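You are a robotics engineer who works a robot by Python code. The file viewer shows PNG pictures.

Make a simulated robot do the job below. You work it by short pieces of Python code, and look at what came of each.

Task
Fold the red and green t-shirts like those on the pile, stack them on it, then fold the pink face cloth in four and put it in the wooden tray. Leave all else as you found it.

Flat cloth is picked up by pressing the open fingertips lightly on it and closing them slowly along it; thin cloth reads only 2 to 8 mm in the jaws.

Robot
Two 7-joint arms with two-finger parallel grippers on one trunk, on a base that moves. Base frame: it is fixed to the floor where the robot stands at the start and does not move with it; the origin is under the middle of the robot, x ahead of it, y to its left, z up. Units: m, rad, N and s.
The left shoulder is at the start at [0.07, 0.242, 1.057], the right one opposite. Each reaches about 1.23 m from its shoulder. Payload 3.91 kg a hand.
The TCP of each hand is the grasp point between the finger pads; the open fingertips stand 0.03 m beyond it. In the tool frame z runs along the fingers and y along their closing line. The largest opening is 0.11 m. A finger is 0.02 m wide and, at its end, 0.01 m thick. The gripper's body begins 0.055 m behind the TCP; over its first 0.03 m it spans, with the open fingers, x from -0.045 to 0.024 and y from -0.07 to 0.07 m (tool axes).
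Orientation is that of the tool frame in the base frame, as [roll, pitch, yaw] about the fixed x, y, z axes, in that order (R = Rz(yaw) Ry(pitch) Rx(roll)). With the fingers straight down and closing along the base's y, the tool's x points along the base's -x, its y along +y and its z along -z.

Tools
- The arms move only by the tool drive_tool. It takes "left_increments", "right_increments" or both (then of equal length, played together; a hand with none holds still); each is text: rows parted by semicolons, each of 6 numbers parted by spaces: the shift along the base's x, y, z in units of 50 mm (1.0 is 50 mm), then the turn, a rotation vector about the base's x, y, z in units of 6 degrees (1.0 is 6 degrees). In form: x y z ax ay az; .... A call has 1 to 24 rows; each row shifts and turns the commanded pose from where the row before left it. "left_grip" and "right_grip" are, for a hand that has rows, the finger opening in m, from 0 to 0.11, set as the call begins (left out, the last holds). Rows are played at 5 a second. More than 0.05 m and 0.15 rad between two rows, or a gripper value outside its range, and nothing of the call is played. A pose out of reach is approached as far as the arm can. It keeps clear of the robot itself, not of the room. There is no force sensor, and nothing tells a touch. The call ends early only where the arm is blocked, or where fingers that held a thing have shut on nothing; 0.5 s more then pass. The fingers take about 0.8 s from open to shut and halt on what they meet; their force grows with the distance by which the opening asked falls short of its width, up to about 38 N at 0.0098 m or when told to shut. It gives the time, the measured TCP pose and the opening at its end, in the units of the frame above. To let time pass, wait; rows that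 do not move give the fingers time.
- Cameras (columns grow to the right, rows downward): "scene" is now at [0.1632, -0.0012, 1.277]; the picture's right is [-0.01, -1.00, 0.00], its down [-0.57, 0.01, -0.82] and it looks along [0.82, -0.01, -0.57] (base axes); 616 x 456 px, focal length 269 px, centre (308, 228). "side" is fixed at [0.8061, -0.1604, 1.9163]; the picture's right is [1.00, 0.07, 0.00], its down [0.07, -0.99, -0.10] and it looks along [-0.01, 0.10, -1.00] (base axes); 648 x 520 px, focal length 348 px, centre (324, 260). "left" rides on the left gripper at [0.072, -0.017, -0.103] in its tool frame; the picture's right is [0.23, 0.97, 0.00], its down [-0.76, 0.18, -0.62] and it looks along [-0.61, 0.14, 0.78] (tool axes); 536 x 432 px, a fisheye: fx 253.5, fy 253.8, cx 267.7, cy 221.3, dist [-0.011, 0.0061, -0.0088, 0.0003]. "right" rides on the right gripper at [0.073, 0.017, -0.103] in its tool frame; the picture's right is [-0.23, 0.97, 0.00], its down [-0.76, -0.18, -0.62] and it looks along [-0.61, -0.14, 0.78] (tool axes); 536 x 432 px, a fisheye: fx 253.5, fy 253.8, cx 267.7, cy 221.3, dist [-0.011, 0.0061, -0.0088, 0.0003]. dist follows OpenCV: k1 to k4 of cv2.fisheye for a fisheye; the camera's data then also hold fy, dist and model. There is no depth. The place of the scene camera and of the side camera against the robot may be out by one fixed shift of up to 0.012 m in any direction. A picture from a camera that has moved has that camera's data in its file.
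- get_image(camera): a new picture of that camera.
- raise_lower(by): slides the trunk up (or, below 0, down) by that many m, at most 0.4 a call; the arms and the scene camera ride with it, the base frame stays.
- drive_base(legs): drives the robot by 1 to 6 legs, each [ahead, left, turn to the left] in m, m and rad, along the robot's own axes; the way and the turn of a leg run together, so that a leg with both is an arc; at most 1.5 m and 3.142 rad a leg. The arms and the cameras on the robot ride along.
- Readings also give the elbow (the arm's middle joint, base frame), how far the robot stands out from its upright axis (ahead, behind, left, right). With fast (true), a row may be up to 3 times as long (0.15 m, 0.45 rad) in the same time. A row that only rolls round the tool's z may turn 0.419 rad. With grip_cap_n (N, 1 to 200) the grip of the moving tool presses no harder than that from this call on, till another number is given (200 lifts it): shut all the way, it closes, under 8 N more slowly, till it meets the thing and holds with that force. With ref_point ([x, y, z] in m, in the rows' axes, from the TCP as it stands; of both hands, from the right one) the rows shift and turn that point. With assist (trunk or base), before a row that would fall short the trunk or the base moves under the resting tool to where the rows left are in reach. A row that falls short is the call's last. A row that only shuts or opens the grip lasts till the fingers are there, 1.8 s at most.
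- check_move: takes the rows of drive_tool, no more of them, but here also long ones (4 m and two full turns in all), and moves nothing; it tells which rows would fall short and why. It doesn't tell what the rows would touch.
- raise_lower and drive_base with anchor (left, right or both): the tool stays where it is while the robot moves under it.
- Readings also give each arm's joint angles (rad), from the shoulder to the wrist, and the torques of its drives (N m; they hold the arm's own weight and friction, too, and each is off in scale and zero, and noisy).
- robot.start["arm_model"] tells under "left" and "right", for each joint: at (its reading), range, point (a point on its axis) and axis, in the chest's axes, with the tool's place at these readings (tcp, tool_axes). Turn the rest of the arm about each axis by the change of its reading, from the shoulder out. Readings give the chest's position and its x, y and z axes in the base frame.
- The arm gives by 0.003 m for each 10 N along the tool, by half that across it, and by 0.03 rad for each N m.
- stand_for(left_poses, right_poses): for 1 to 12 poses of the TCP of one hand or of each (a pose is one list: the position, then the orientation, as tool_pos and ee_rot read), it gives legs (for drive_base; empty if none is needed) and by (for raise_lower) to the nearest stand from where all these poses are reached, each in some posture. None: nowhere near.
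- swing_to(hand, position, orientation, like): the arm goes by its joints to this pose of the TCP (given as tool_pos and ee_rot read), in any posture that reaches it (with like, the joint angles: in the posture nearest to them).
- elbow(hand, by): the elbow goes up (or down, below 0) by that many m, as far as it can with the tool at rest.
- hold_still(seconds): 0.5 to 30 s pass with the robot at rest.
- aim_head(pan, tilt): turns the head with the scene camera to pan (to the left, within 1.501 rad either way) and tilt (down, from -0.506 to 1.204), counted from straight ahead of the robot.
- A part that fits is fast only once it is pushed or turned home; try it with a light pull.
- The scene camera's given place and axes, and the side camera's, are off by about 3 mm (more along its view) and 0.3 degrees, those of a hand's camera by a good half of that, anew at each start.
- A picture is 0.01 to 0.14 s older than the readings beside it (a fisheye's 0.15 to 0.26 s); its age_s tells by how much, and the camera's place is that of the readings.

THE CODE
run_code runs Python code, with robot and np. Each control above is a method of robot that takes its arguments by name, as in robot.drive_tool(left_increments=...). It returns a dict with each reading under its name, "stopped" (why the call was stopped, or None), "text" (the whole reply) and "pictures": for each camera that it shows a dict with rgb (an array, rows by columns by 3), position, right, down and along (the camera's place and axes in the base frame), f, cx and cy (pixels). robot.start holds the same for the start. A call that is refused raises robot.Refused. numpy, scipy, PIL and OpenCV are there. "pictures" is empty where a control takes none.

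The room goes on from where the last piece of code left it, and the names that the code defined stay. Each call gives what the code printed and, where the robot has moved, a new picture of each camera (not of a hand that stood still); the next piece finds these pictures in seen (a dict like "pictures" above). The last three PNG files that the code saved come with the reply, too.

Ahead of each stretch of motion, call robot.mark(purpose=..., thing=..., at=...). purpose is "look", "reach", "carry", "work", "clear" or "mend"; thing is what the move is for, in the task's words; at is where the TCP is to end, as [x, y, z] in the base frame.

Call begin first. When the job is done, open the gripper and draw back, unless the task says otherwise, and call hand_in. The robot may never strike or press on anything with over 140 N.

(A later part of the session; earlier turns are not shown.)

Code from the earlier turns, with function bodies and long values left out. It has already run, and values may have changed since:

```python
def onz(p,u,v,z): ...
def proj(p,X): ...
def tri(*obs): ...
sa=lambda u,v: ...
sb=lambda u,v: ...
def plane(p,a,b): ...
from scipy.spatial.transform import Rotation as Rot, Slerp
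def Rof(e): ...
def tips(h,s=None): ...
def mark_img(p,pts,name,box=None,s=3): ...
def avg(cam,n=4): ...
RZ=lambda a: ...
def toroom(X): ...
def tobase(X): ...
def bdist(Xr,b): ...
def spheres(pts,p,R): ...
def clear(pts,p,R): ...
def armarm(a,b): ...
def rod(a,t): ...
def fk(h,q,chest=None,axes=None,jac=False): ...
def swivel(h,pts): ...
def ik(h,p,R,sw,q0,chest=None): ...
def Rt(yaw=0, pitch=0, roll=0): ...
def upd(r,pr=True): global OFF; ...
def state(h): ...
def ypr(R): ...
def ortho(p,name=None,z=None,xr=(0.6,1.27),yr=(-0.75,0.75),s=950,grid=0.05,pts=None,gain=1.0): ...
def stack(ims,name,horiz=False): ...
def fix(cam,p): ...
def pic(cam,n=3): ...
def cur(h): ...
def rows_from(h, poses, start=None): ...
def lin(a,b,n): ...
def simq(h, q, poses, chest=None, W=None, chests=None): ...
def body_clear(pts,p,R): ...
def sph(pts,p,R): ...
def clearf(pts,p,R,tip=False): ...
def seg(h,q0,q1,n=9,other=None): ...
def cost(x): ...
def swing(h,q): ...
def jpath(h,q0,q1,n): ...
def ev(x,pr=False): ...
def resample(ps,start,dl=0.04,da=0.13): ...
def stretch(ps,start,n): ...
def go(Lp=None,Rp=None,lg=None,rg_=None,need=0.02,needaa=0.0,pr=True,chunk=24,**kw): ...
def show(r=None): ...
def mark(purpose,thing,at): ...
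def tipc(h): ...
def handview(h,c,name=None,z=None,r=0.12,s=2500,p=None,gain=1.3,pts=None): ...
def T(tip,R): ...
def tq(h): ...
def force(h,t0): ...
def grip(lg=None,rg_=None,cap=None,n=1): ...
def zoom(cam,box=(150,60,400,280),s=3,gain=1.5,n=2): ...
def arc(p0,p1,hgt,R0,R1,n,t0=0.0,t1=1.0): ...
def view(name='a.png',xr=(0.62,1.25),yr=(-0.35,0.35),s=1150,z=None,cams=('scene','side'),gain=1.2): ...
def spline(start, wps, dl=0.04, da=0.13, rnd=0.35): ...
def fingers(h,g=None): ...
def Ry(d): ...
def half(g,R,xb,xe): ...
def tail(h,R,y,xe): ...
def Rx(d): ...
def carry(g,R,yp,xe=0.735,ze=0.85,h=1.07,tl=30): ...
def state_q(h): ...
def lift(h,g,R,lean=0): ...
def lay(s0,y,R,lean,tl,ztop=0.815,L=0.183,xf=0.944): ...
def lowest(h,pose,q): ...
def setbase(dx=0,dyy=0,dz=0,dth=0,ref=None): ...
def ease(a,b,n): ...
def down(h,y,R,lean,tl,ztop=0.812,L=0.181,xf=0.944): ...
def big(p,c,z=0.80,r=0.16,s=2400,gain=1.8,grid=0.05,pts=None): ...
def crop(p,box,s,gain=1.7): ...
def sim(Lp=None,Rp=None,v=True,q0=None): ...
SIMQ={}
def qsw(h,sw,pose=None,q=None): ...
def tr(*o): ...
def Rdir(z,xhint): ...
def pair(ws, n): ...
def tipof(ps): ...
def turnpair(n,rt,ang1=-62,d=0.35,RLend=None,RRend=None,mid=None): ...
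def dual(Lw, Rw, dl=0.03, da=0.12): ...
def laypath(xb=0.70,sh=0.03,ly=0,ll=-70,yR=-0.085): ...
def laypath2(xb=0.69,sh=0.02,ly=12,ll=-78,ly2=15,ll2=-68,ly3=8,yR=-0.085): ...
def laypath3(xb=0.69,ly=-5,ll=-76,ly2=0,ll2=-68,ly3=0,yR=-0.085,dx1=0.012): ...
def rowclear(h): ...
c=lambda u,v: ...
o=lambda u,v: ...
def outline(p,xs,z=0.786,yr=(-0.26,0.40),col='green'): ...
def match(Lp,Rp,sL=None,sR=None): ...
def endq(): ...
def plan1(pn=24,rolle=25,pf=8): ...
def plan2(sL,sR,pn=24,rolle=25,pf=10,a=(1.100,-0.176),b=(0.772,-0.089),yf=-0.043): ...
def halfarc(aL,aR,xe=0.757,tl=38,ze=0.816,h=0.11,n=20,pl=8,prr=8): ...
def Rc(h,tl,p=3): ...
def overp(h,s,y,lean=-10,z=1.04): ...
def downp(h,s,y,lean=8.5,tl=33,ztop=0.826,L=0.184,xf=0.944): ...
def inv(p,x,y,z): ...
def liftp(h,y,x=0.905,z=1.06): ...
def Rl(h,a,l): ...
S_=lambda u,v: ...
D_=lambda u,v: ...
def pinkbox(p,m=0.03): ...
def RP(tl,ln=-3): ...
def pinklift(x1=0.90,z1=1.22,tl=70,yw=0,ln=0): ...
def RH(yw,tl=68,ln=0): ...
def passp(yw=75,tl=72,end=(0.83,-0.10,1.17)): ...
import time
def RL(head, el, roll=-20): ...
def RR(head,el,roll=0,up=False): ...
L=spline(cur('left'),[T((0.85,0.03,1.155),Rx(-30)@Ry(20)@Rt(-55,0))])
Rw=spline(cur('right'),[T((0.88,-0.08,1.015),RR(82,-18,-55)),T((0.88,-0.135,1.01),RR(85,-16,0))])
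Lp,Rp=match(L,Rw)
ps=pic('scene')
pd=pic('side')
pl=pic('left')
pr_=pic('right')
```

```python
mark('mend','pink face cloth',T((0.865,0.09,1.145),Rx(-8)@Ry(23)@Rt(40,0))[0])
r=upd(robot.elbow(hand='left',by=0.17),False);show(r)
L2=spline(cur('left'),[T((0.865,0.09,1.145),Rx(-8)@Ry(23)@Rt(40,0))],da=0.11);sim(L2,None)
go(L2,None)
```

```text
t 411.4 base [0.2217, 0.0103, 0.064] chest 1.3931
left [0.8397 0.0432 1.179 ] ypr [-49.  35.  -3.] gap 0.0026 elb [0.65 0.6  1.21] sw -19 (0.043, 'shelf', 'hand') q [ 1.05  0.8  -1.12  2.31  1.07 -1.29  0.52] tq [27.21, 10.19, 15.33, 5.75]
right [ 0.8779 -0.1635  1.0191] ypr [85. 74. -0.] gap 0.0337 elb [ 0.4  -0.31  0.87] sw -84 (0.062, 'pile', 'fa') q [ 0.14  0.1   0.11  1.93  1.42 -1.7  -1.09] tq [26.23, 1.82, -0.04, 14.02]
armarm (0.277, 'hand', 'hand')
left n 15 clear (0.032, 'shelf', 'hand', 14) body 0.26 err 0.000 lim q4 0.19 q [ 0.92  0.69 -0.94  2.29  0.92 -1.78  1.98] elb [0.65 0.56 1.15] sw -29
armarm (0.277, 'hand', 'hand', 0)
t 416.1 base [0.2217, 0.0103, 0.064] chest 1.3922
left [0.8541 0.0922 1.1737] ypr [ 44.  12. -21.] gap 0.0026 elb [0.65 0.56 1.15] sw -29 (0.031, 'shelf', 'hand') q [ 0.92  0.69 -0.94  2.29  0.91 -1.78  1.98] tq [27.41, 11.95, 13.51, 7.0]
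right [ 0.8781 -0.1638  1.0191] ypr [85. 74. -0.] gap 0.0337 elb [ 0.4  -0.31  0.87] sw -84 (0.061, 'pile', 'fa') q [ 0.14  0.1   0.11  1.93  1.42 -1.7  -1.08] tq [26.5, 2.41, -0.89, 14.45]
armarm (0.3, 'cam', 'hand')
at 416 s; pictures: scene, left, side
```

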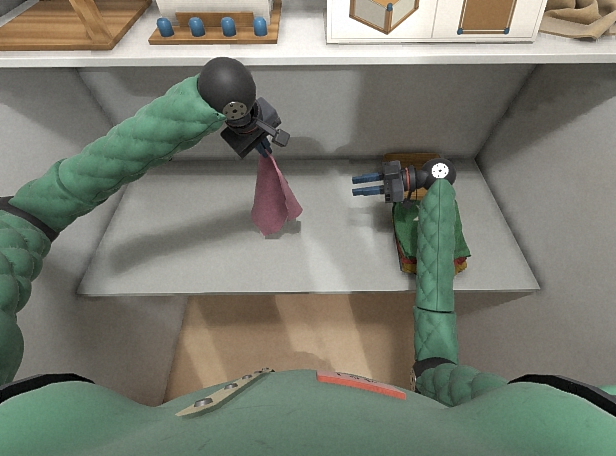

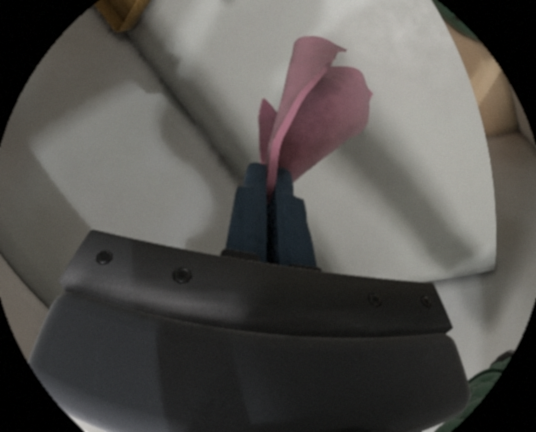

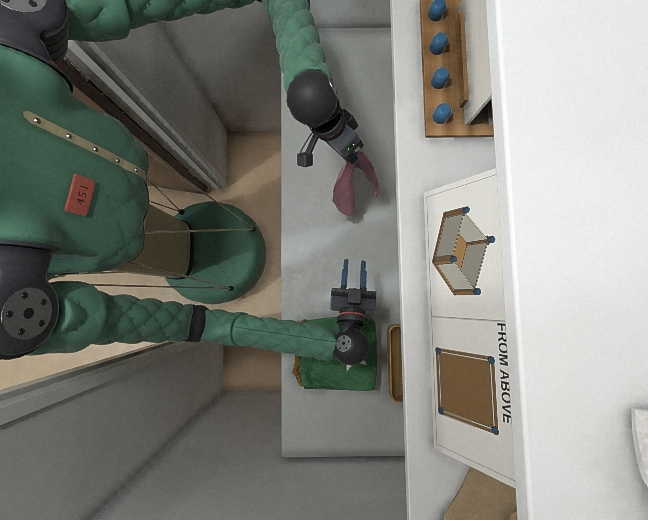

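```python
time.sleep(4)
_=pic('scene');time.sleep(2)
ps=pic('scene');pd=pic('side');pl=pic('left');pr_=pic('right')
stack([crop(ps,(220,135,330,245),7,1.5),crop(pd,(300,130,410,240),7,1.7)],'a.png',True)
stack([crop(pl,(200,0,420,220),3.5,1.5),crop(pr_,(180,0,400,220),3.5,1.8)],'c.png',True)
```

```text
at 422 s; pictures: a.png, c.png
```

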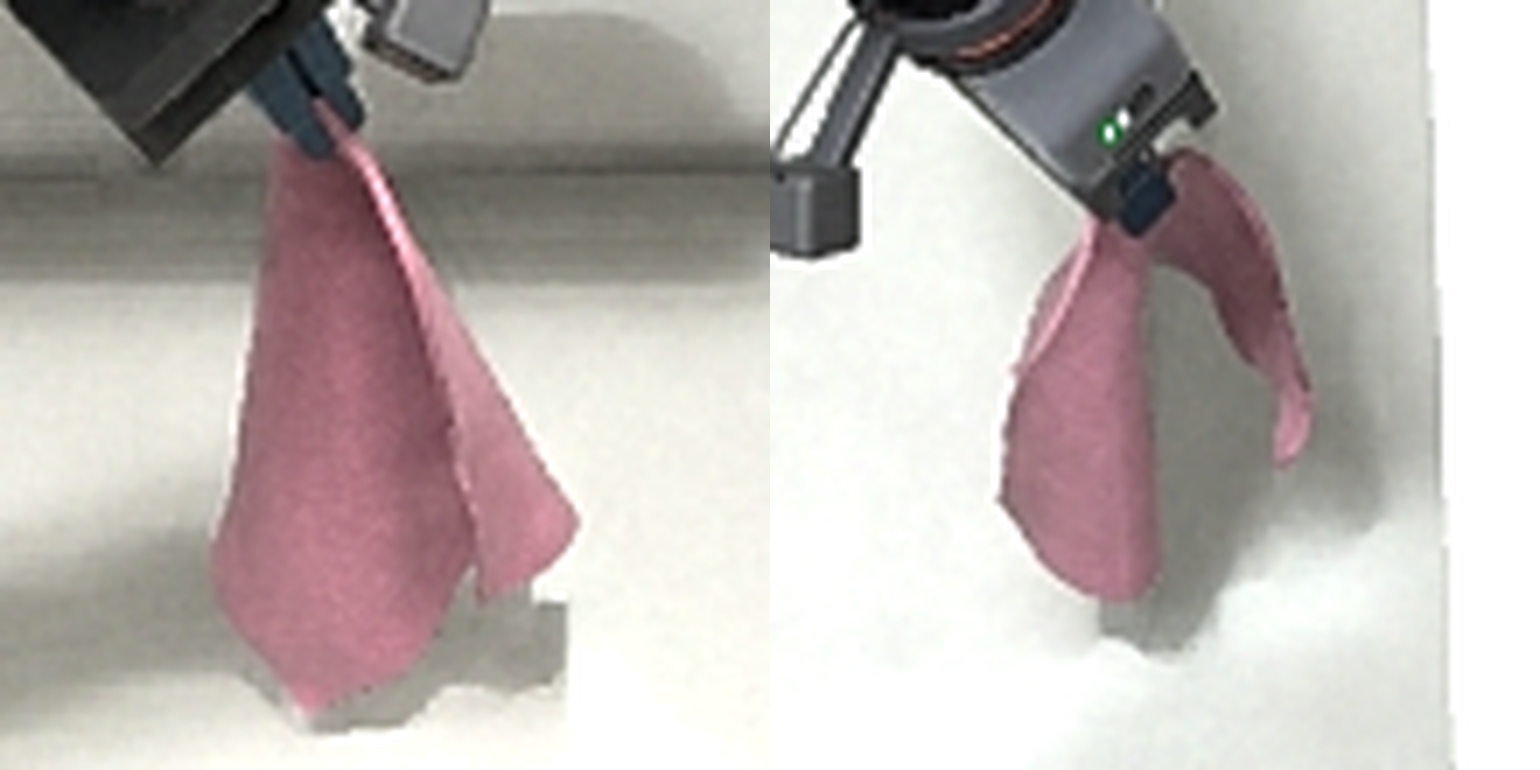

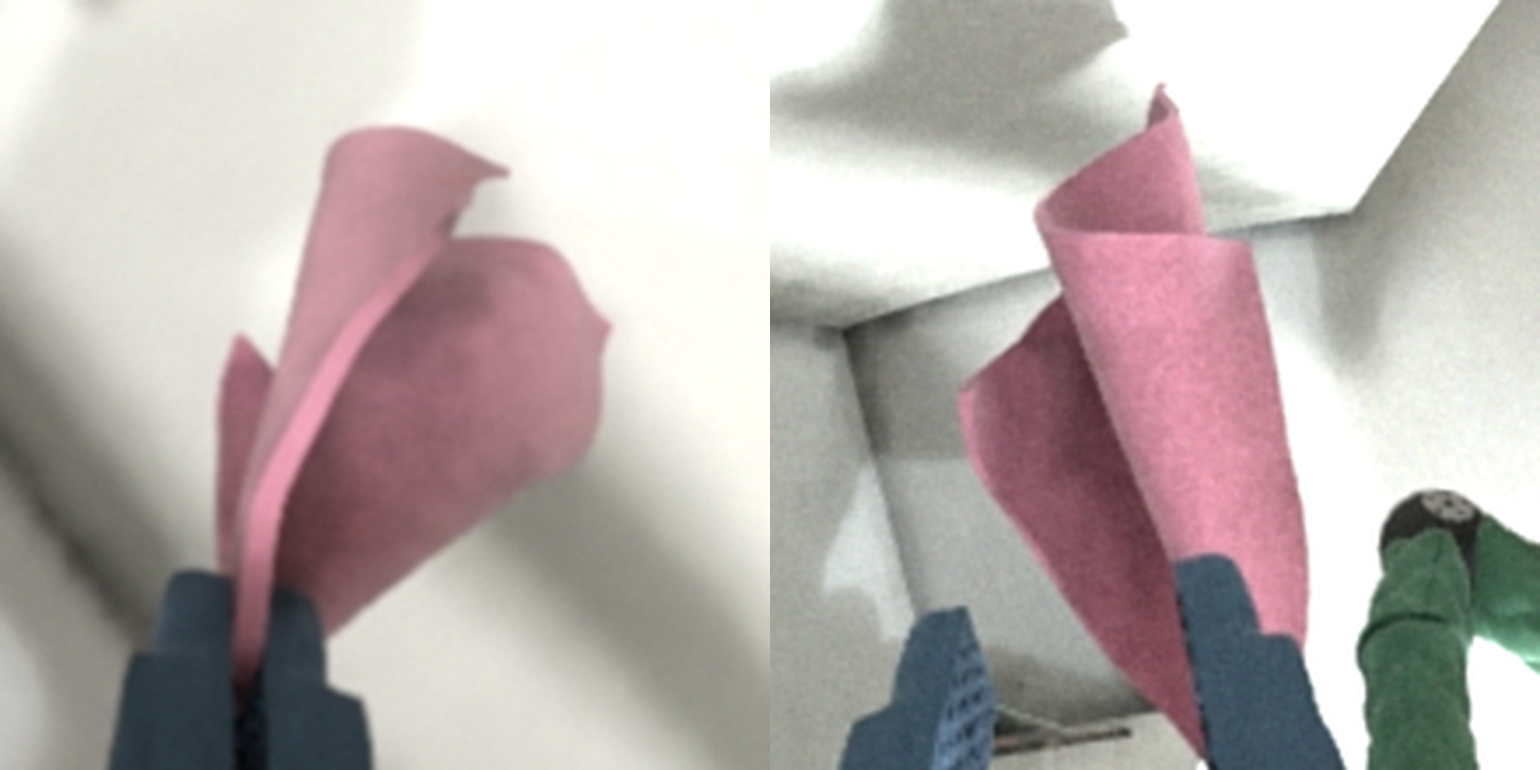

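```python
oB=[(pd,373.6-.5,196.4-.5),(pr_,234.9-.5,112.9-.5),(pl,268.6-.5,95.7-.5)]
print(tr(*oB),tr(*oB[1:]),tr(*oB[:2]))
stack([crop(pr_,(215,70,285,170),9,1.8),crop(pl,(240,70,310,170),9,1.6),crop(pd,(350,140,392,200),15,1.8)],'a.png',True)
print(tipc('left'),tipc('right'))
```

```text
(array([0.939, 0.052, 0.952]), [0.0022, 0.0018, 0.0005]) (array([0.941, 0.051, 0.952]), [0.0005, 0.0005]) (array([0.939, 0.052, 0.952]), [0.002, 0.002])
[0.86583126 0.08846634 1.14634737] [ 0.88049352 -0.13504675  1.01072874]
at 422 s; pictures: a.png
```

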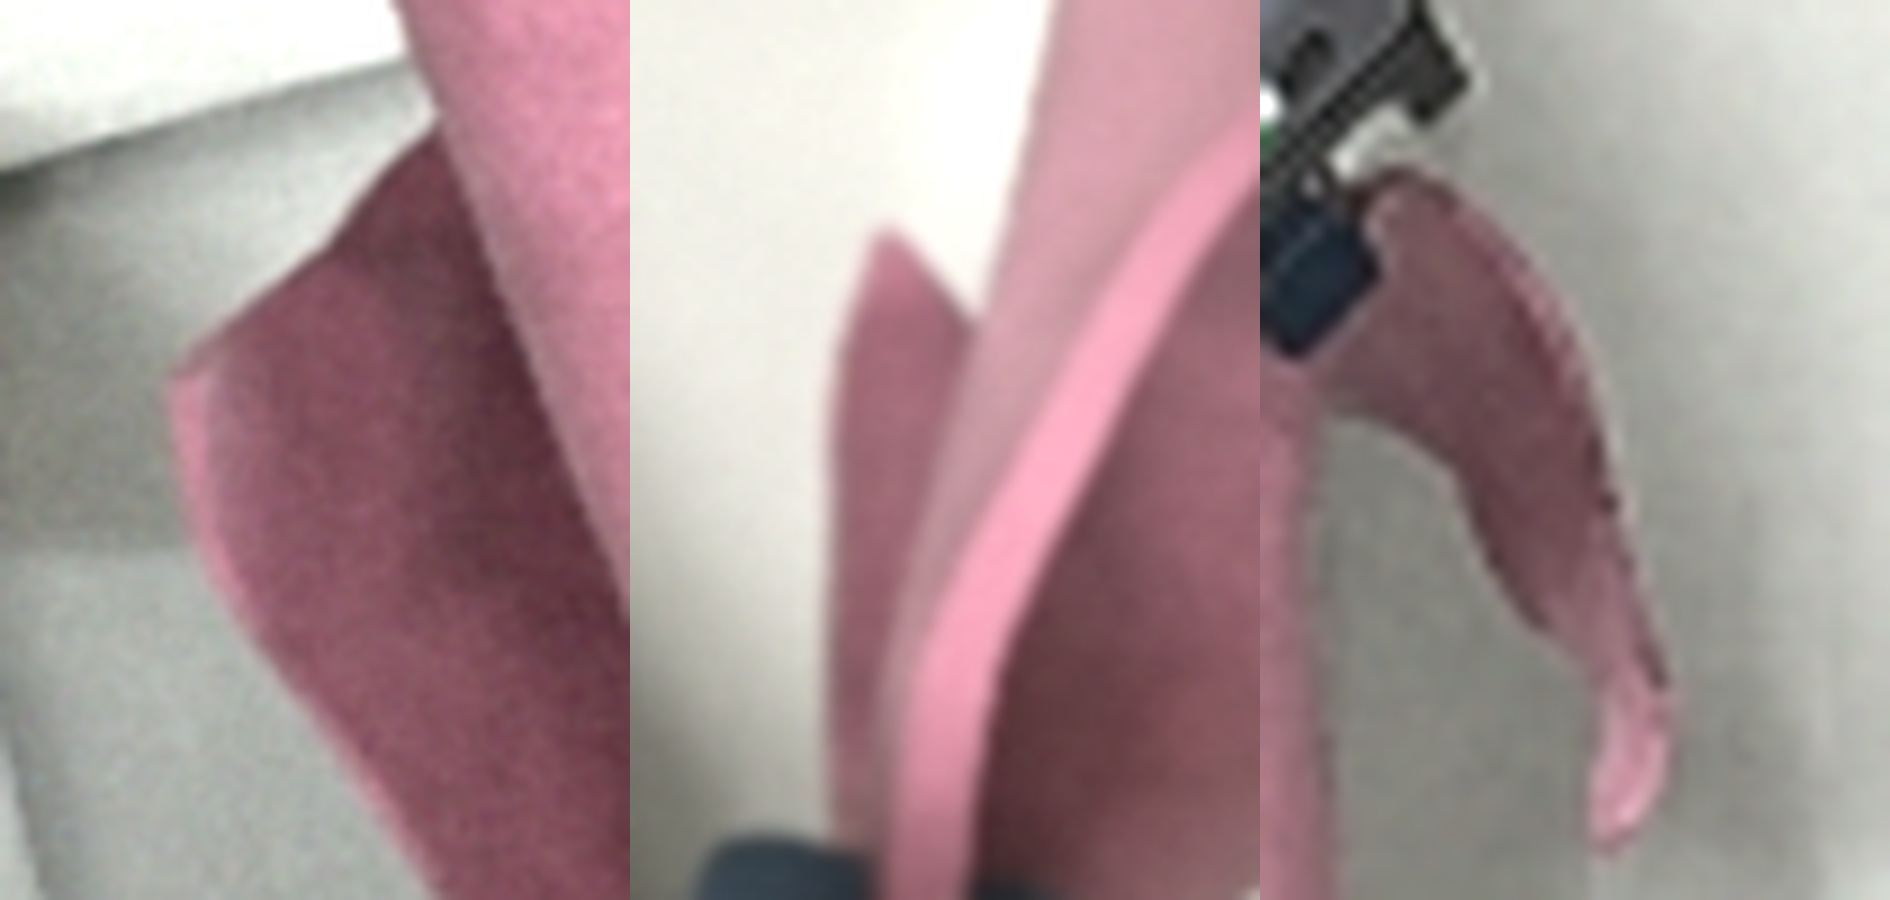

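```python
def curve_match(p1,pts1,p2,poly2):
    poly2=np.array(poly2,float);dense=np.concatenate([np.linspace(a,b,25) for a,b in zip(poly2[:-1],poly2[1:])])
    out=[]
    for u in pts1:
        best=min(((tri((p1,u[0]-.5,u[1]-.5),(p2,v[0]-.5,v[1]-.5))) for v in dense),key=lambda r:r[1][0])
        out.append(toroom(best[0]));print(u,toroom(best[0]).round(3),best[1])
    return out
e1=curve_match(pr_,[(236.7,127.8),(245,142.2),(253.9,155.6)],pd,[(373.6,196.4),(376.5,190.7),(376.3,185.3),(373.7,174),(371.3,164),(366,155)])
e2=curve_match(pr_,[(243,105),(251.7,97.2),(263,84)],pd,[(373,196.4),(372.3,190),(372.7,185.3),(368.7,181.7),(363.3,172),(356,167)])
```

```text
(236.7, 127.8) [0.945 0.062 0.972] [0.0019, 0.0019]
(245, 142.2) [0.937 0.052 0.994] [0.0, 0.0]
(253.9, 155.6) [0.934 0.07  1.017] [0.0001, 0.0001]
(243, 105) [0.937 0.089 0.941] [0.0001, 0.0001]
(251.7, 97.2) [0.925 0.106 0.931] [0.0001, 0.0001]
(263, 84) [0.909 0.144 0.908] [0.0001, 0.0001]
at 422 s; pictures: none, as the robot has not moved
```

```python
print('C2 bulge',tr((pd,353.5-.5,215.5-.5),(pr_,180+(1038-770)/3.5,215/3.5)))
for hd,el in[(88,-8),(92,-8),(85,-10)]:
    Rr=RR(hd,el,0);tp=np.array((0.938,0.075,0.957))
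    Rw=spline(cur('right'),[T(tp-0.13*Rr[:,2]+(0.003,0,0.005),Rr),T(tp-0.07*Rr[:,2],Rr),T(tp-0.05*Rr[:,2],Rr)],dl=0.03)
    Rw2=lin(Rw[-1],T(tp,Rr),3)
    sim(None,Rw+Rw2)
```

```text
C2 bulge (array([0.887, 0.008, 0.903]), [0.0034, 0.0034])
right n 10 clear (0.029, 'pile', 'fa', 3) body -0.03 err 0.000 lim q2 0.28 q [ 0.21 -0.12 -0.08  1.66  1.3  -1.52 -1.25] elb [ 0.44 -0.18  0.88] sw -97
armarm (0.234, 'hand', 'hand', 9)
right n 10 clear (0.023, 'pile', 'fa', 3) body -0.02 err 0.000 lim q2 0.29 q [ 0.24 -0.11 -0.09  1.62  1.34 -1.57 -1.26] elb [ 0.45 -0.19  0.88] sw -96
armarm (0.236, 'hand', 'hand', 9)
right n 9 clear (0.037, 'pile', 'fa', 2) body -0.04 err 0.000 lim q2 0.28 q [ 0.2  -0.12 -0.08  1.7   1.24 -1.48 -1.21] elb [ 0.43 -0.18  0.87] sw -97
armarm (0.229, 'hand', 'hand', 8)
at 422 s; pictures: none, as the robot has not moved
```

```python
Rr=RR(88,-12,0);tp=np.array((0.938,0.075,0.957))
Rw=spline(cur('right'),[T(tp-0.13*Rr[:,2]+(0.003,0,0.005),Rr),T(tp-0.07*Rr[:,2],Rr),T(tp-0.05*Rr[:,2],Rr)],dl=0.03)
Rw2=lin(Rw[-1],T(tp,Rr),3)
for sw in(-84,-70,-60):
    q=qsw('right',sw);sim(None,Rw+Rw2,q0={'right':q})
```

```text
qsw right -84 err 0.000 elb [ 0.4  -0.31  0.87]
right n 10 clear (0.034, 'pile', 'fa', 3) body -0.01 err 0.000 lim q2 0.30 q [ 0.22 -0.1  -0.11  1.68  1.25 -1.51 -1.2 ] elb [ 0.44 -0.19  0.88] sw -95
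armarm (0.226, 'hand', 'hand', 9)
  qsw right -70 err 0.000 elb [ 0.39 -0.41  0.89]
right n 10 clear (0.026, 'pile', 'fa', 5) body 0.05 err 0.000 lim q2 0.46 q [ 0.25  0.06 -0.27  1.68  1.39 -1.34 -1.16] elb [ 0.46 -0.27  0.88] sw -82
armarm (0.226, 'hand', 'hand', 9)
  qsw right -60 err 0.000 elb [ 0.4  -0.47  0.91]
right n 10 clear (0.025, 'pile', 'fa', 7) body 0.09 err 0.000 lim q2 0.57 q [ 0.29  0.17 -0.38  1.68  1.49 -1.22 -1.14] elb [ 0.47 -0.33  0.89] sw -72
armarm (0.226, 'hand', 'hand', 9)
at 422 s; pictures: none, as the robot has not moved
```

```python
mark('reach','pink face cloth',T(tp,Rr)[0])
go(None,Rw,rg_=0.036)
time.sleep(1.5)
pd=pic('side');pl=pic('left');pr_=pic('right')
stack([crop(pr_,(180,60,380,260),4,1.8),crop(pl,(200,30,400,230),4,1.6)],'a.png',True)
stack([crop(pd,(320,140,420,240),8,1.7)],'b.png')
print(tipc('right'))
```

```text
t 424.0 base [0.2217, 0.0103, 0.064] chest 1.3924
left [0.8534 0.092  1.1732] ypr [ 44.  12. -21.] gap 0.0026 elb [0.65 0.55 1.15] sw -29 (0.032, 'shelf', 'hand') q [ 0.92  0.69 -0.94  2.3   0.91 -1.79  1.98] tq [28.09, 11.47, 13.77, 6.76]
right [ 0.9349 -0.003   0.9735] ypr [88. 78.  0.] gap 0.0367 elb [ 0.44 -0.22  0.87] sw -93 (0.061, 'pile', 'fa') q [ 0.22 -0.06 -0.06  1.72  1.3  -1.56 -1.2 ] tq [30.55, -7.18, -3.45, 15.18]
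armarm (0.237, 'hand', 'hand')
[0.93596936 0.02635793 0.96725222]
at 425 s; pictures: scene, right, side, a.png, b.png
```

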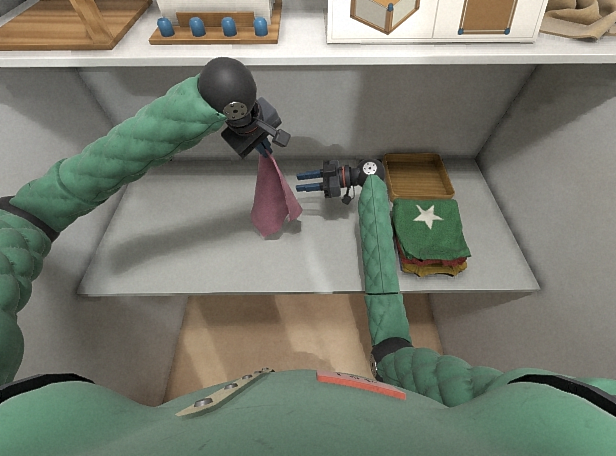

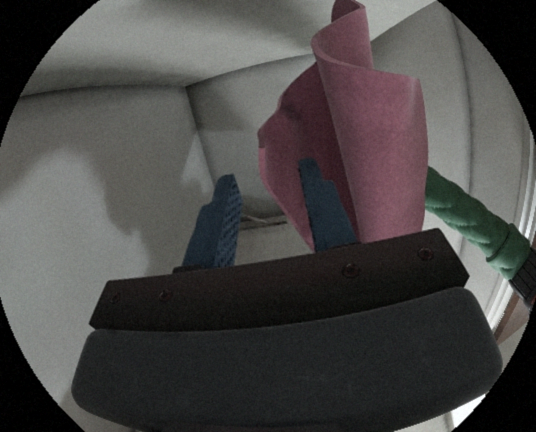

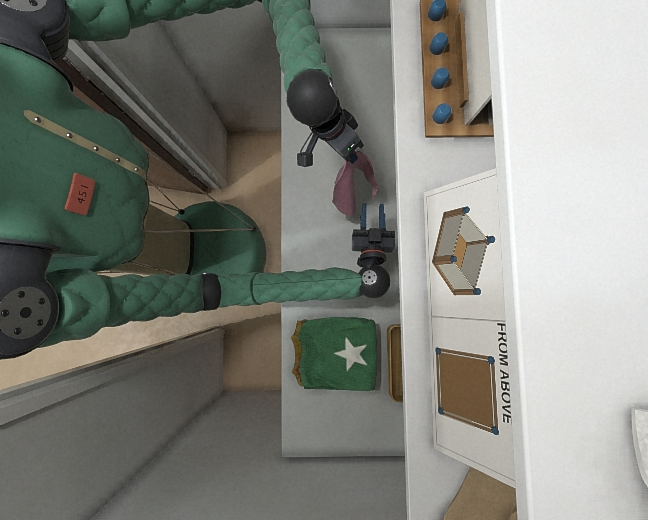

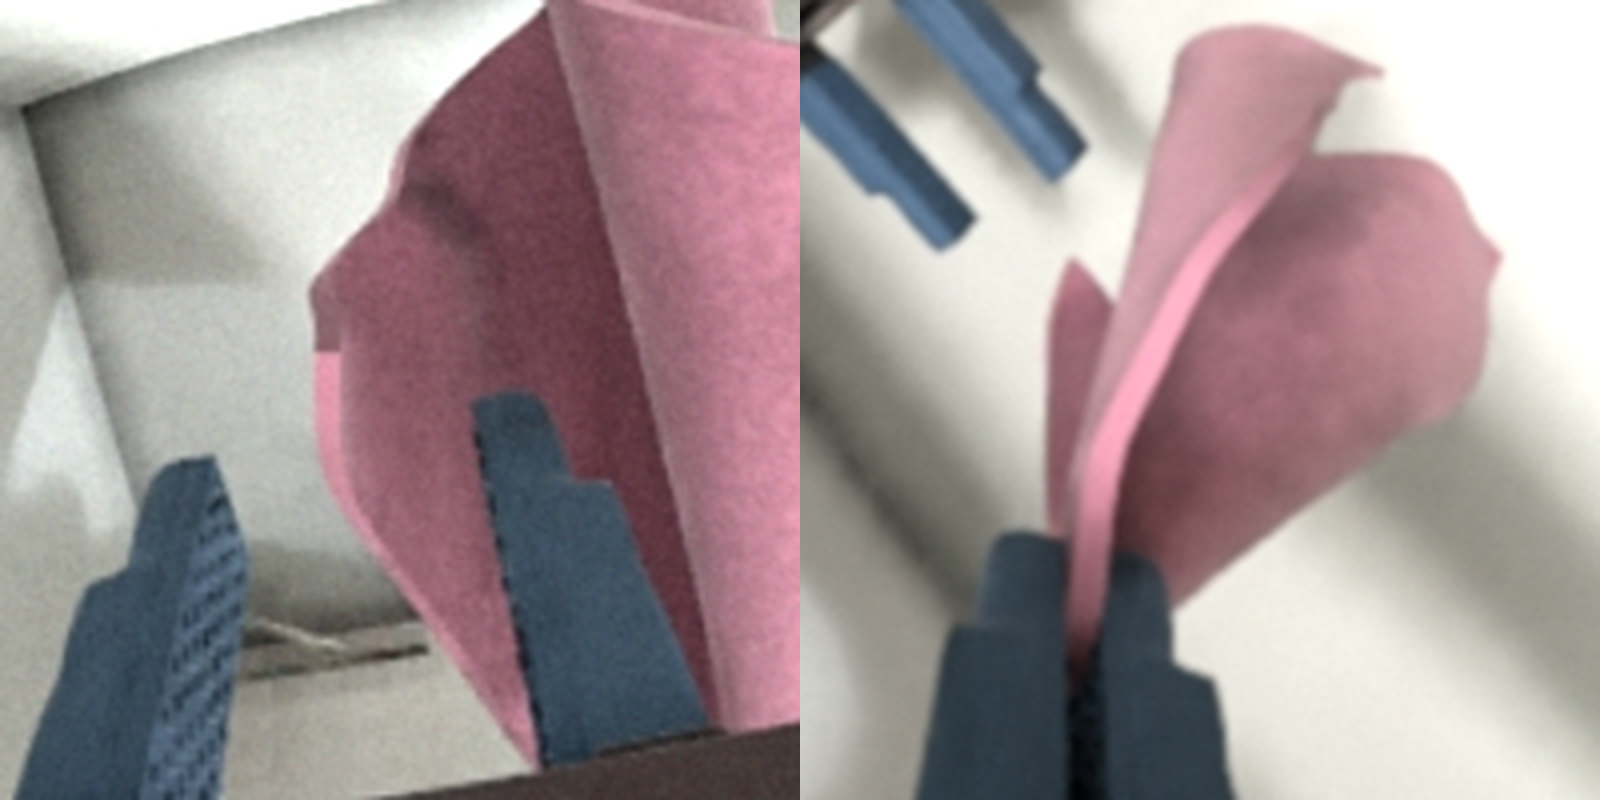

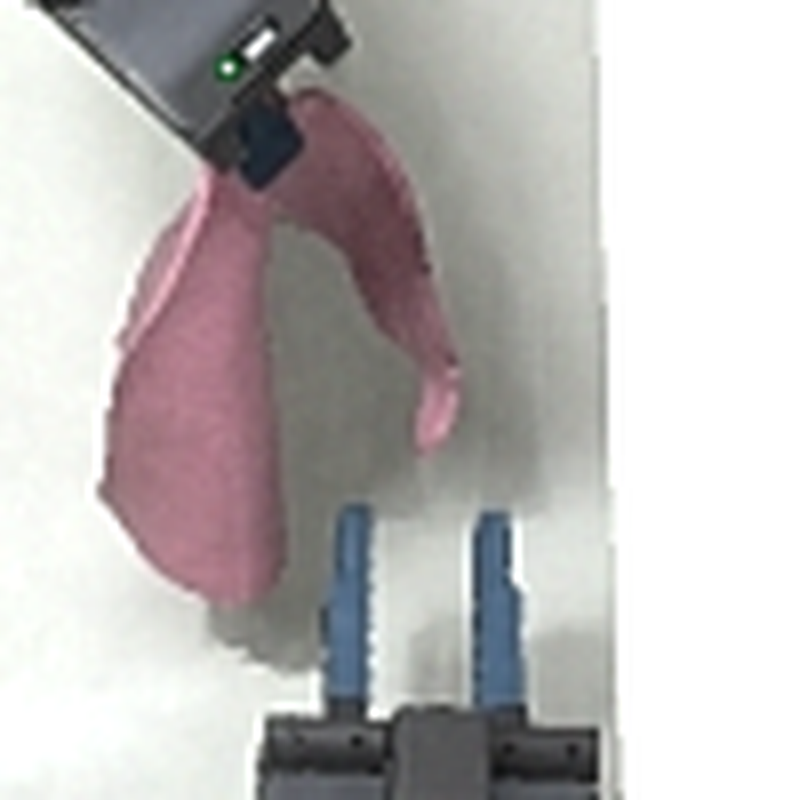

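```python
Bc,e=tr((pr_,261.8-.5,147.5-.5),(pl,268.3-.5,94.5-.5));print(Bc,e)
tp=Bc+np.array((0.001,0.026,0.004));print(tp)
assert np.linalg.norm(tp-(0.94,0.076,0.957))<0.012
go(None,lin(cur('right'),T(tp,Rr),3),pr=False)
grip(None,0.0,cap=30)
time.sleep(1)
pd=pic('side');pl=pic('left');pr_=pic('right')
stack([crop(pr_,(180,60,380,260),4,1.8),crop(pl,(200,30,400,230),4,1.6)],'a.png',True)
print(tipc('right'))
```

```text
[0.94  0.05  0.951] [0.0006, 0.0006]
[0.941 0.076 0.955]
t 428.0 gaps 0.0026 0.0031 None
[0.94176355 0.07550121 0.95496961]
at 429 s; pictures: scene, right, side, a.png
```

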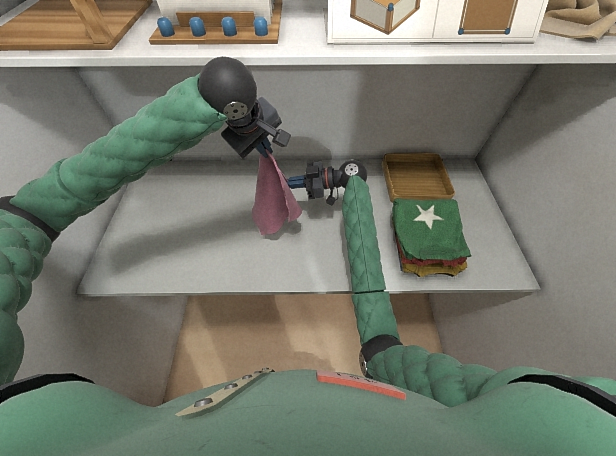

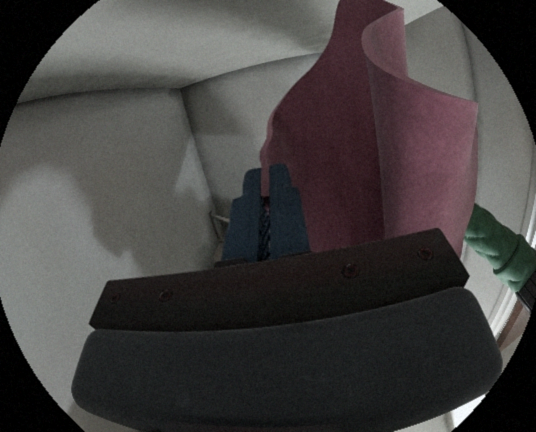

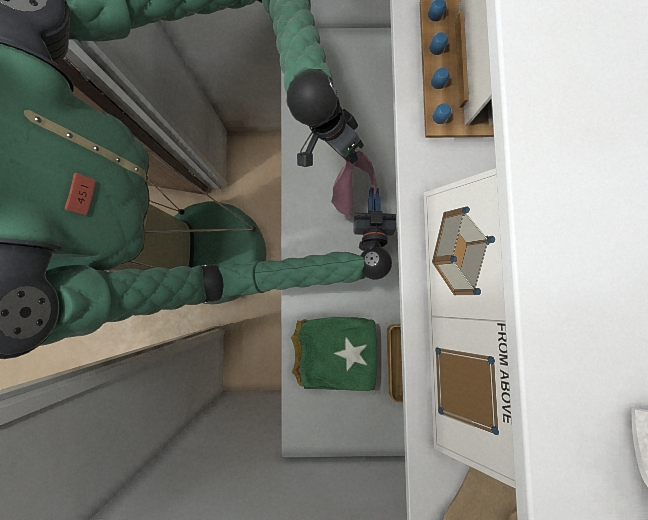

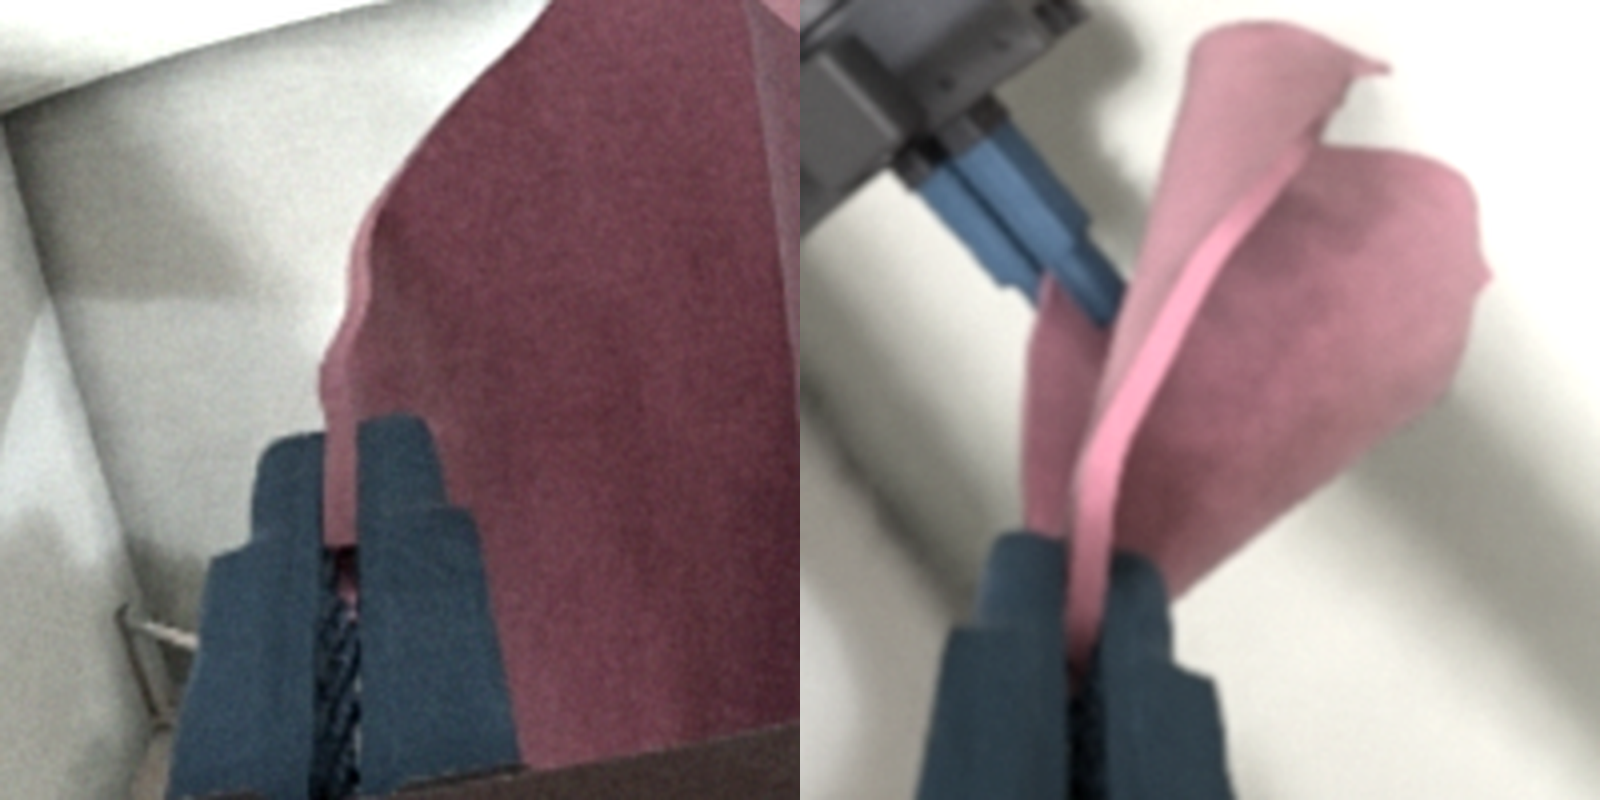

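```python
def RLf(b,a=-50): return Ry(b)@Rx(a)@Rt(-90,0)
def RRf(b,a=14): return Ry(b)@Rx(a)@Rt(90,0)
def pair(x,z,b,yc=0.0,d=0.222,aL=-50,aR=14): return T((x,yc+d/2,z),RLf(b,aL)),T((x,yc-d/2,z),RRf(b,aR))
def tipdist(Lp,Rp): return [round(float(np.linalg.norm((a[0]+a[1][:,2]*.03)-(c[0]+c[1][:,2]*.03))),3) for a,c in zip(Lp,Rp)]
yc=0.0
Lw=[T((0.86,0.10,1.135),Rx(-22)@Ry(20)@Rt(-10,0)),T((0.86,0.11,1.11),Rx(-38)@Ry(20)@Rt(-60,0)),pair(0.87,1.075,25,yc,0.215)[0]]
Rw=[T((0.925,0.0,0.99),RRf(5,62)),T((0.895,-0.07,1.04),RRf(15,38)),pair(0.87,1.075,25,yc,0.215)[1]]
Lp,Rp=dual(Lw,Rw);sim(Lp,Rp);print(tipdist(Lp,Rp))
```

```text
left n 21 clear (-0.035, 'lwall', 'up', 20) body 0.26 err 0.000 lim q4 0.20 q [ 0.83  1.05 -1.1   2.19  1.42 -0.69 -0.84] elb [0.52 0.69 1.2 ] sw -12
right n 21 clear (0.057, 'shelf', 'fa', 14) body -0.01 err 0.000 lim q6 0.08 q [ 0.38  0.32 -0.4   2.27  0.53 -1.92 -0.89] elb [ 0.51 -0.41  0.93] sw -64
armarm (0.203, 'hand', 'hand', 8)
[0.201, 0.196, 0.192, 0.189, 0.187, 0.185, 0.183, 0.183, 0.182, 0.183, 0.184, 0.186, 0.189, 0.191, 0.194, 0.197, 0.2, 0.203, 0.206, 0.21, 0.215]
at 429 s; pictures: none, as the robot has not moved
```

```python
Lw1=[T((0.86,0.09,1.135),Rx(-20)@Ry(20)@Rt(0,0)),T((0.865,0.08,1.11),Rx(-30)@Ry(22)@Rt(-45,0))]
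Rw1=[T((0.925,-0.01,0.99),RRf(5,64)),T((0.90,-0.09,1.03),RRf(16,44))]
Lp,Rp=dual(Lw1,Rw1);sim(Lp,Rp);print(tipdist(Lp,Rp))
qL=SIMQ['left'][-1][0];qR=SIMQ['right'][-1][0]
def chain(start,wps,dl=0.03,da=0.12):
    out=[];s=start
    for w in wps:
        n=max(1,int(np.ceil(max(np.linalg.norm(w[0]-s[0])/dl,Rot.from_matrix(w[1]@s[1].T).magnitude()/da))));out+=lin(s,w,n);s=w
    return out
yc=-0.02
PP=[pair(0.87,1.06,28,yc),pair(0.90,0.99,20,yc),pair(0.98,0.90,15,yc),pair(0.92,0.86,35,yc),pair(0.87,0.795,45,yc)]
La=chain(Lp[-1],[p[0] for p in PP]);Ra=chain(Rp[-1],[p[1] for p in PP])
for swl,swr in[(-45,-75),(-55,-60),(-62,-50)]:
    q0={'left':qsw('left',swl,Lp[-1],qL),'right':qsw('right',swr,Rp[-1],qR)}
    sim(La,Ra,q0=q0)
```

```text
left n 12 clear (0.02, 'lwall', 'up', 11) body 0.26 err 0.000 lim q4 0.21 q [ 0.91  0.88 -1.05  2.29  1.03 -1.22  0.59] elb [0.59 0.63 1.18] sw -20
right n 12 clear (0.062, 'pile', 'fa', 4) body -0.01 err 0.000 lim q6 0.29 q [ 0.26  0.21 -0.15  2.07  0.97 -1.72 -1.08] elb [ 0.46 -0.35  0.89] sw -75
armarm (0.202, 'hand', 'hand', 8)
[0.199, 0.194, 0.19, 0.187, 0.185, 0.184, 0.182, 0.182, 0.183, 0.184, 0.187, 0.191]
  qsw left -45 err 0.000 elb [0.55 0.53 1.02]
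  qsw right -75 err 0.000 elb [ 0.46 -0.36  0.89]
left n 24 clear (0.001, 'table', 'hand', 23) body 0.23 err 0.000 lim q4 0.22 q [ 0.14  0.72 -0.72  1.86  1.24 -0.48 -1.62] elb [0.38 0.57 0.98] sw -33
right n 24 clear (-0.022, 'rjamb', 'up', 18) body 0.11 err 0.000 lim q6 0.16 q [-0.08  0.38 -0.43  2.03  0.13 -0.99 -1.08] elb [ 0.28 -0.43  0.88] sw -64
armarm (0.202, 'hand', 'hand', 1)
  qsw left -55 err 0.000 elb [0.53 0.47 0.97]
  qsw right -60 err 0.000 elb [ 0.48 -0.46  0.93]
left n 24 clear (0.001, 'table', 'hand', 23) body 0.19 err 0.000 lim q4 0.22 q [ 0.04  0.6  -0.54  1.86  1.22 -0.62 -1.71] elb [0.34 0.53 0.94] sw -43
right n 24 clear (0.006, 'rjamb', 'up', 23) body 0.16 err 0.000 lim q4 0.22 q [ 0.02  0.53 -0.6   2.03  0.11 -0.96 -0.86] elb [ 0.33 -0.5   0.92] sw -52
armarm (0.202, 'hand', 'hand', 1)
  qsw left -62 err 0.000 elb [0.52 0.43 0.94]
  qsw right -50 err 0.000 elb [ 0.49 -0.52  0.97]
left n 24 clear (-0.0, 'ljamb', 'up', 23) body 0.16 err 0.000 lim q4 0.22 q [-0.01  0.52 -0.43  1.86  1.2  -0.72 -1.77] elb [0.32 0.49 0.91] sw -50
right n 24 clear (0.018, 'rjamb', 'up', 23) body 0.18 err 0.000 lim q4 0.22 q [ 0.1   0.62 -0.72  2.03  0.09 -0.95 -0.71] elb [ 0.36 -0.54  0.95] sw -44
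armarm (0.202, 'hand', 'hand', 1)
at 429 s; pictures: none, as the robot has not moved
```

```python
def RLe(b,hd=-45): return RZ(np.radians(hd))@Ry(b)@Rt(-90,0)
def RRe(b,hd=12): return RZ(np.radians(hd))@Ry(b)@Rt(90,0)
yc=-0.03;d=0.222
def seq(yc,x0):
    P1=pair(x0-0.03,1.055,28,yc,aL=-45,aR=16)
    P2=pair(x0+0.03,0.99,24,yc,aL=-42,aR=16)
    P3=pair(x0+0.135,0.90,20,yc,aL=-38,aR=14)
    P4=(T((x0+0.06,yc+d/2,0.865),RZ(np.radians(-20))@Ry(28)@Rx(-24)@Rt(-90,0)),T((x0+0.06,yc-d/2,0.865),RZ(np.radians(6))@Ry(30)@Rx(7)@Rt(90,0)))
    P5=(T((x0+0.02,yc+d/2,0.80),RLe(40)),T((x0+0.02,yc-d/2,0.80),RRe(38)))
    return [P1,P2,P3,P4,P5]
for x0 in(0.93,):
  PP=seq(yc,x0)
  La=chain(Lp[-1],[p[0] for p in PP]);Ra=chain(Rp[-1],[p[1] for p in PP])
  for swl,swr in[(-45,-75),(-55,-60),(-62,-50)]:
    q0={'left':qsw('left',swl,Lp[-1],qL),'right':qsw('right',swr,Rp[-1],qR)}
    sim(La,Ra,q0=q0);print(rowclear('left'));print(rowclear('right'))
```

```text
qsw left -45 err 0.000 elb [0.55 0.53 1.02]
  qsw right -75 err 0.000 elb [ 0.46 -0.36  0.89]
left n 25 clear (0.037, 'table', 'hand', 24) body 0.21 err 0.000 lim q4 0.23 q [ 0.49  0.69 -0.99  1.83  0.68 -0.85 -1.41] elb [0.51 0.56 1.02] sw -29
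right n 25 clear (0.031, 'pile', 'fa', 24) body 0.11 err 0.000 lim q6 0.21 q [ 0.14  0.39 -0.51  1.89  0.17 -1.2  -1.16] elb [ 0.39 -0.43  0.9 ] sw -60
armarm (0.167, 'hand', 'hand', 24)
[0.07, 0.067, 0.065, 0.062, 0.06, 0.058, 0.057, 0.056, 0.054, 0.058, 0.062, 0.065, 0.069, 0.073, 0.077, 0.08, 0.082, 0.08, 0.079, 0.077, 0.075, 0.071, 0.068, 0.058, 0.037]
[0.068, 0.065, 0.066, 0.069, 0.074, 0.064, 0.061, 0.067, 0.077, 0.079, 0.074, 0.066, 0.059, 0.058, 0.06, 0.058, 0.05, 0.041, 0.031, 0.031, 0.031, 0.031, 0.031, 0.031, 0.031]
  qsw left -55 err 0.000 elb [0.53 0.47 0.97]
  qsw right -60 err 0.000 elb [ 0.48 -0.46  0.93]
left n 25 clear (0.037, 'table', 'hand', 24) body 0.19 err 0.000 lim q4 0.23 q [ 0.4   0.63 -0.85  1.83  0.67 -0.91 -1.51] elb [0.49 0.53 0.98] sw -36
right n 25 clear (0.037, 'pile', 'fa', 24) body 0.17 err 0.000 lim q4 0.29 q [ 0.24  0.52 -0.68  1.89  0.21 -1.16 -0.98] elb [ 0.43 -0.5   0.93] sw -48
armarm (0.167, 'hand', 'hand', 24)
[0.076, 0.072, 0.069, 0.066, 0.064, 0.062, 0.06, 0.058, 0.057, 0.06, 0.063, 0.067, 0.071, 0.075, 0.079, 0.082, 0.085, 0.083, 0.081, 0.078, 0.074, 0.071, 0.067, 0.058, 0.037]
[0.067, 0.065, 0.065, 0.065, 0.066, 0.064, 0.061, 0.067, 0.074, 0.076, 0.078, 0.079, 0.079, 0.078, 0.074, 0.067, 0.062, 0.052, 0.037, 0.037, 0.037, 0.037, 0.037, 0.037, 0.037]
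  qsw left -62 err 0.000 elb [0.52 0.43 0.94]
  qsw right -50 err 0.000 elb [ 0.49 -0.52  0.97]
left n 25 clear (0.037, 'table', 'hand', 24) body 0.16 err 0.000 lim q4 0.23 q [ 0.34  0.59 -0.77  1.83  0.66 -0.96 -1.58] elb [0.47 0.52 0.96] sw -41
right n 25 clear (0.039, 'pile', 'cam', 18) body 0.20 err 0.000 lim q4 0.29 q [ 0.32  0.59 -0.8   1.89  0.23 -1.14 -0.86] elb [ 0.46 -0.53  0.96] sw -40
armarm (0.167, 'hand', 'hand', 24)
[0.078, 0.078, 0.074, 0.071, 0.068, 0.066, 0.064, 0.062, 0.061, 0.063, 0.066, 0.07, 0.073, 0.077, 0.081, 0.084, 0.087, 0.085, 0.082, 0.079, 0.075, 0.071, 0.067, 0.058, 0.037]
[0.06, 0.06, 0.06, 0.061, 0.062, 0.064, 0.061, 0.067, 0.07, 0.072, 0.074, 0.077, 0.079, 0.075, 0.072, 0.065, 0.061, 0.054, 0.039, 0.039, 0.039, 0.039, 0.039, 0.039, 0.039]
at 429 s; pictures: none, as the robot has not moved
```

```python
Lw1=[T((0.86,0.085,1.135),Rx(-17)@Ry(21)@Rt(8,0)),T((0.865,0.075,1.11),Rx(-26)@Ry(22)@Rt(-32,0))]
Rw1=[T((0.925,-0.01,0.99),RRf(5,64)),T((0.90,-0.09,1.03),RRf(16,44))]
Lp,Rp=dual(Lw1,Rw1);sim(Lp,Rp);print(tipdist(Lp,Rp))
q=qsw('left',-48,Lp[-1],SIMQ['left'][-1][0]);print(q.round(2))
mark('work','pink face cloth',Rp[-1][0])
go(Lp,Rp,need=0.025)
```

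```text
left n 10 clear (0.035, 'lwall', 'up', 9) body 0.26 err 0.000 lim q4 0.21 q [ 0.93  0.84 -1.05  2.29  1.   -1.32  0.82] elb [0.61 0.62 1.18] sw -21
right n 10 clear (0.062, 'pile', 'fa', 3) body -0.01 err 0.000 lim q6 0.29 q [ 0.26  0.21 -0.15  2.07  0.97 -1.72 -1.08] elb [ 0.46 -0.35  0.89] sw -75
armarm (0.193, 'hand', 'hand', 7)
[0.198, 0.191, 0.186, 0.183, 0.181, 0.179, 0.179, 0.18, 0.182, 0.187]
  qsw left -48 err 0.000 elb [0.56 0.51 1.01]
[ 0.54  0.56 -0.57  2.29  0.86 -1.67  0.56]
t 432.6 base [0.2217, 0.0103, 0.064] chest 1.392
left [0.8541 0.0869 1.1352] ypr [-23.  31. -13.] gap 0.0026 elb [0.61 0.62 1.18] sw -21 (0.035, 'lwall', 'up') q [ 0.92  0.84 -1.05  2.29  0.99 -1.31  0.82] tq [26.22, 15.9, 14.18, 6.75]
right [ 0.8933 -0.1118  1.0503] ypr [105.  42. -22.] gap 0.0029 elb [ 0.46 -0.36  0.89] sw -75 (0.078, 'shelf', 'fa') q [ 0.26  0.21 -0.16  2.07  0.97 -1.71 -1.09] tq [29.75, 0.9, 2.06, 12.36]
armarm (0.196, 'hand', 'hand')
at 433 s; pictures: scene, right, left, side
```

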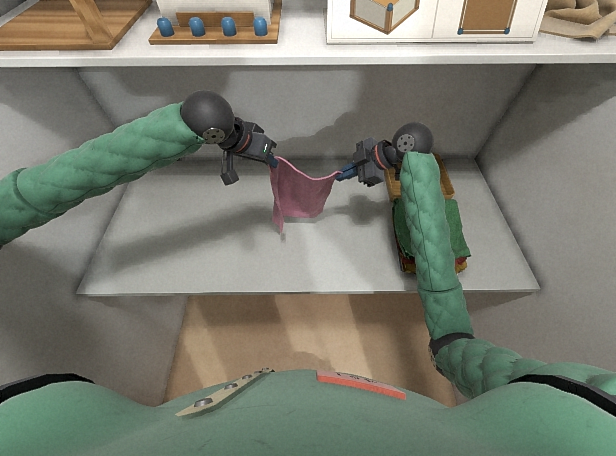

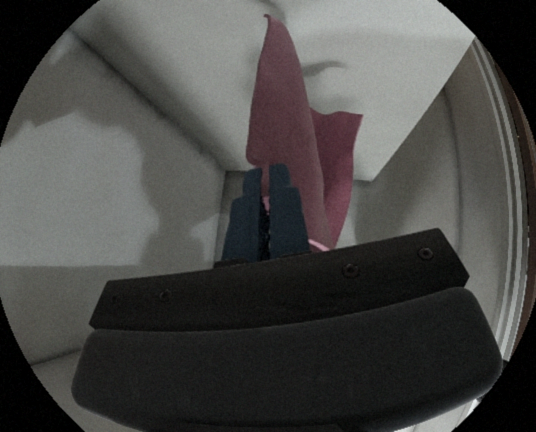

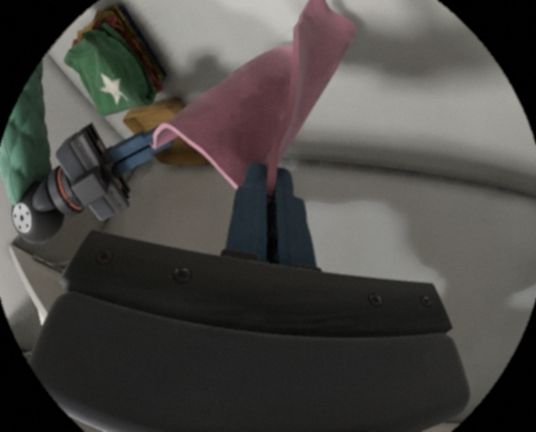

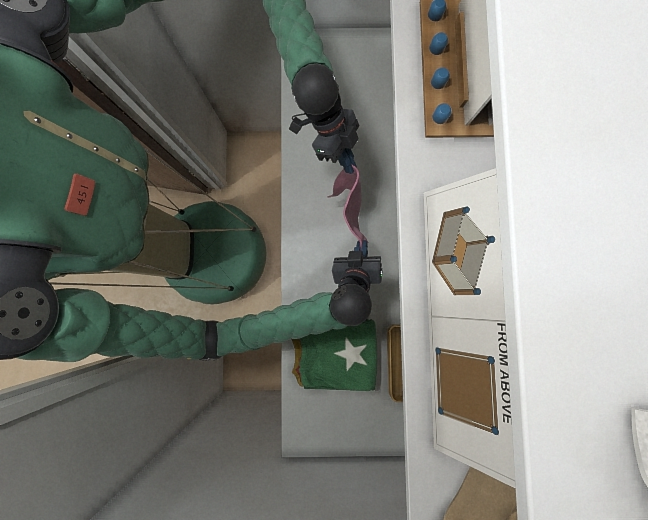

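```python
upd(robot.elbow(hand='left',by=-0.18),False);r=upd(robot.elbow(hand='right',by=0.045),False);show(r)
yc=-0.01
P1=pair(0.895,1.06,24,yc,d=0.218,aL=-48,aR=16)
Lp,Rp=dual([P1[0]],[P1[1]]);sim(Lp,Rp);print(tipdist(Lp,Rp))
go(Lp,Rp,need=0.025)
time.sleep(3)
ps=pic('scene');pd=pic('side')
stack([crop(ps,(230,125,380,245),6,1.5),crop(pd,(300,150,410,270),6,1.7)],'a.png',True)
```

```text
t 438.1 base [0.2217, 0.0104, 0.064] chest 1.3921
left [0.8543 0.0859 1.1352] ypr [-23.  31. -13.] gap 0.0026 elb [0.55 0.49 1.  ] sw -50 (0.076, 'shelf', 'hand') q [ 0.52  0.53 -0.54  2.29  0.84 -1.69  0.54] tq [23.72, 13.45, 9.55, 10.32]
right [ 0.8935 -0.1123  1.0504] ypr [105.  42. -22.] gap 0.0029 elb [ 0.48 -0.47  0.94] sw -58 (0.063, 'rjamb', 'up') q [ 0.32  0.45 -0.35  2.07  1.11 -1.48 -0.96] tq [30.07, 7.14, 7.19, 10.95]
armarm (0.195, 'hand', 'hand')
left n 11 clear (0.052, 'ljamb', 'up', 10) body 0.20 err 0.000 lim q4 0.23 q [ 0.44  0.77 -0.58  2.13  1.29 -1.08 -0.94] elb [0.49 0.6  1.04] sw -36
right n 11 clear (0.058, 'shelf', 'fa', 5) body 0.19 err 0.000 lim q6 0.27 q [ 0.48  0.52 -0.54  2.21  0.71 -1.74 -0.74] elb [ 0.54 -0.5   0.98] sw -51
armarm (0.195, 'hand', 'hand', 0)
[0.187, 0.188, 0.19, 0.192, 0.194, 0.197, 0.201, 0.204, 0.208, 0.213, 0.218]
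t 441.2 base [0.2217, 0.0103, 0.064] chest 1.392
left [0.8864 0.1226 1.078 ] ypr [-114.   43.   34.] gap 0.0026 elb [0.49 0.6  1.04] sw -36 (0.051, 'ljamb', 'up') q [ 0.44  0.77 -0.58  2.13  1.28 -1.07 -0.94] tq [22.07, 25.83, 12.4, 11.19]
right [ 0.884  -0.1265  1.0875] ypr [ 97.  15. -25.] gap 0.0029 elb [ 0.54 -0.5   0.98] sw -50 (0.063, 'shelf', 'fa') q [ 0.48  0.52 -0.54  2.21  0.71 -1.72 -0.74] tq [32.06, 6.91, 9.26, 9.25]
armarm (0.246, 'hand', 'hand')
at 444 s; pictures: scene, right, left, side, a.png
```

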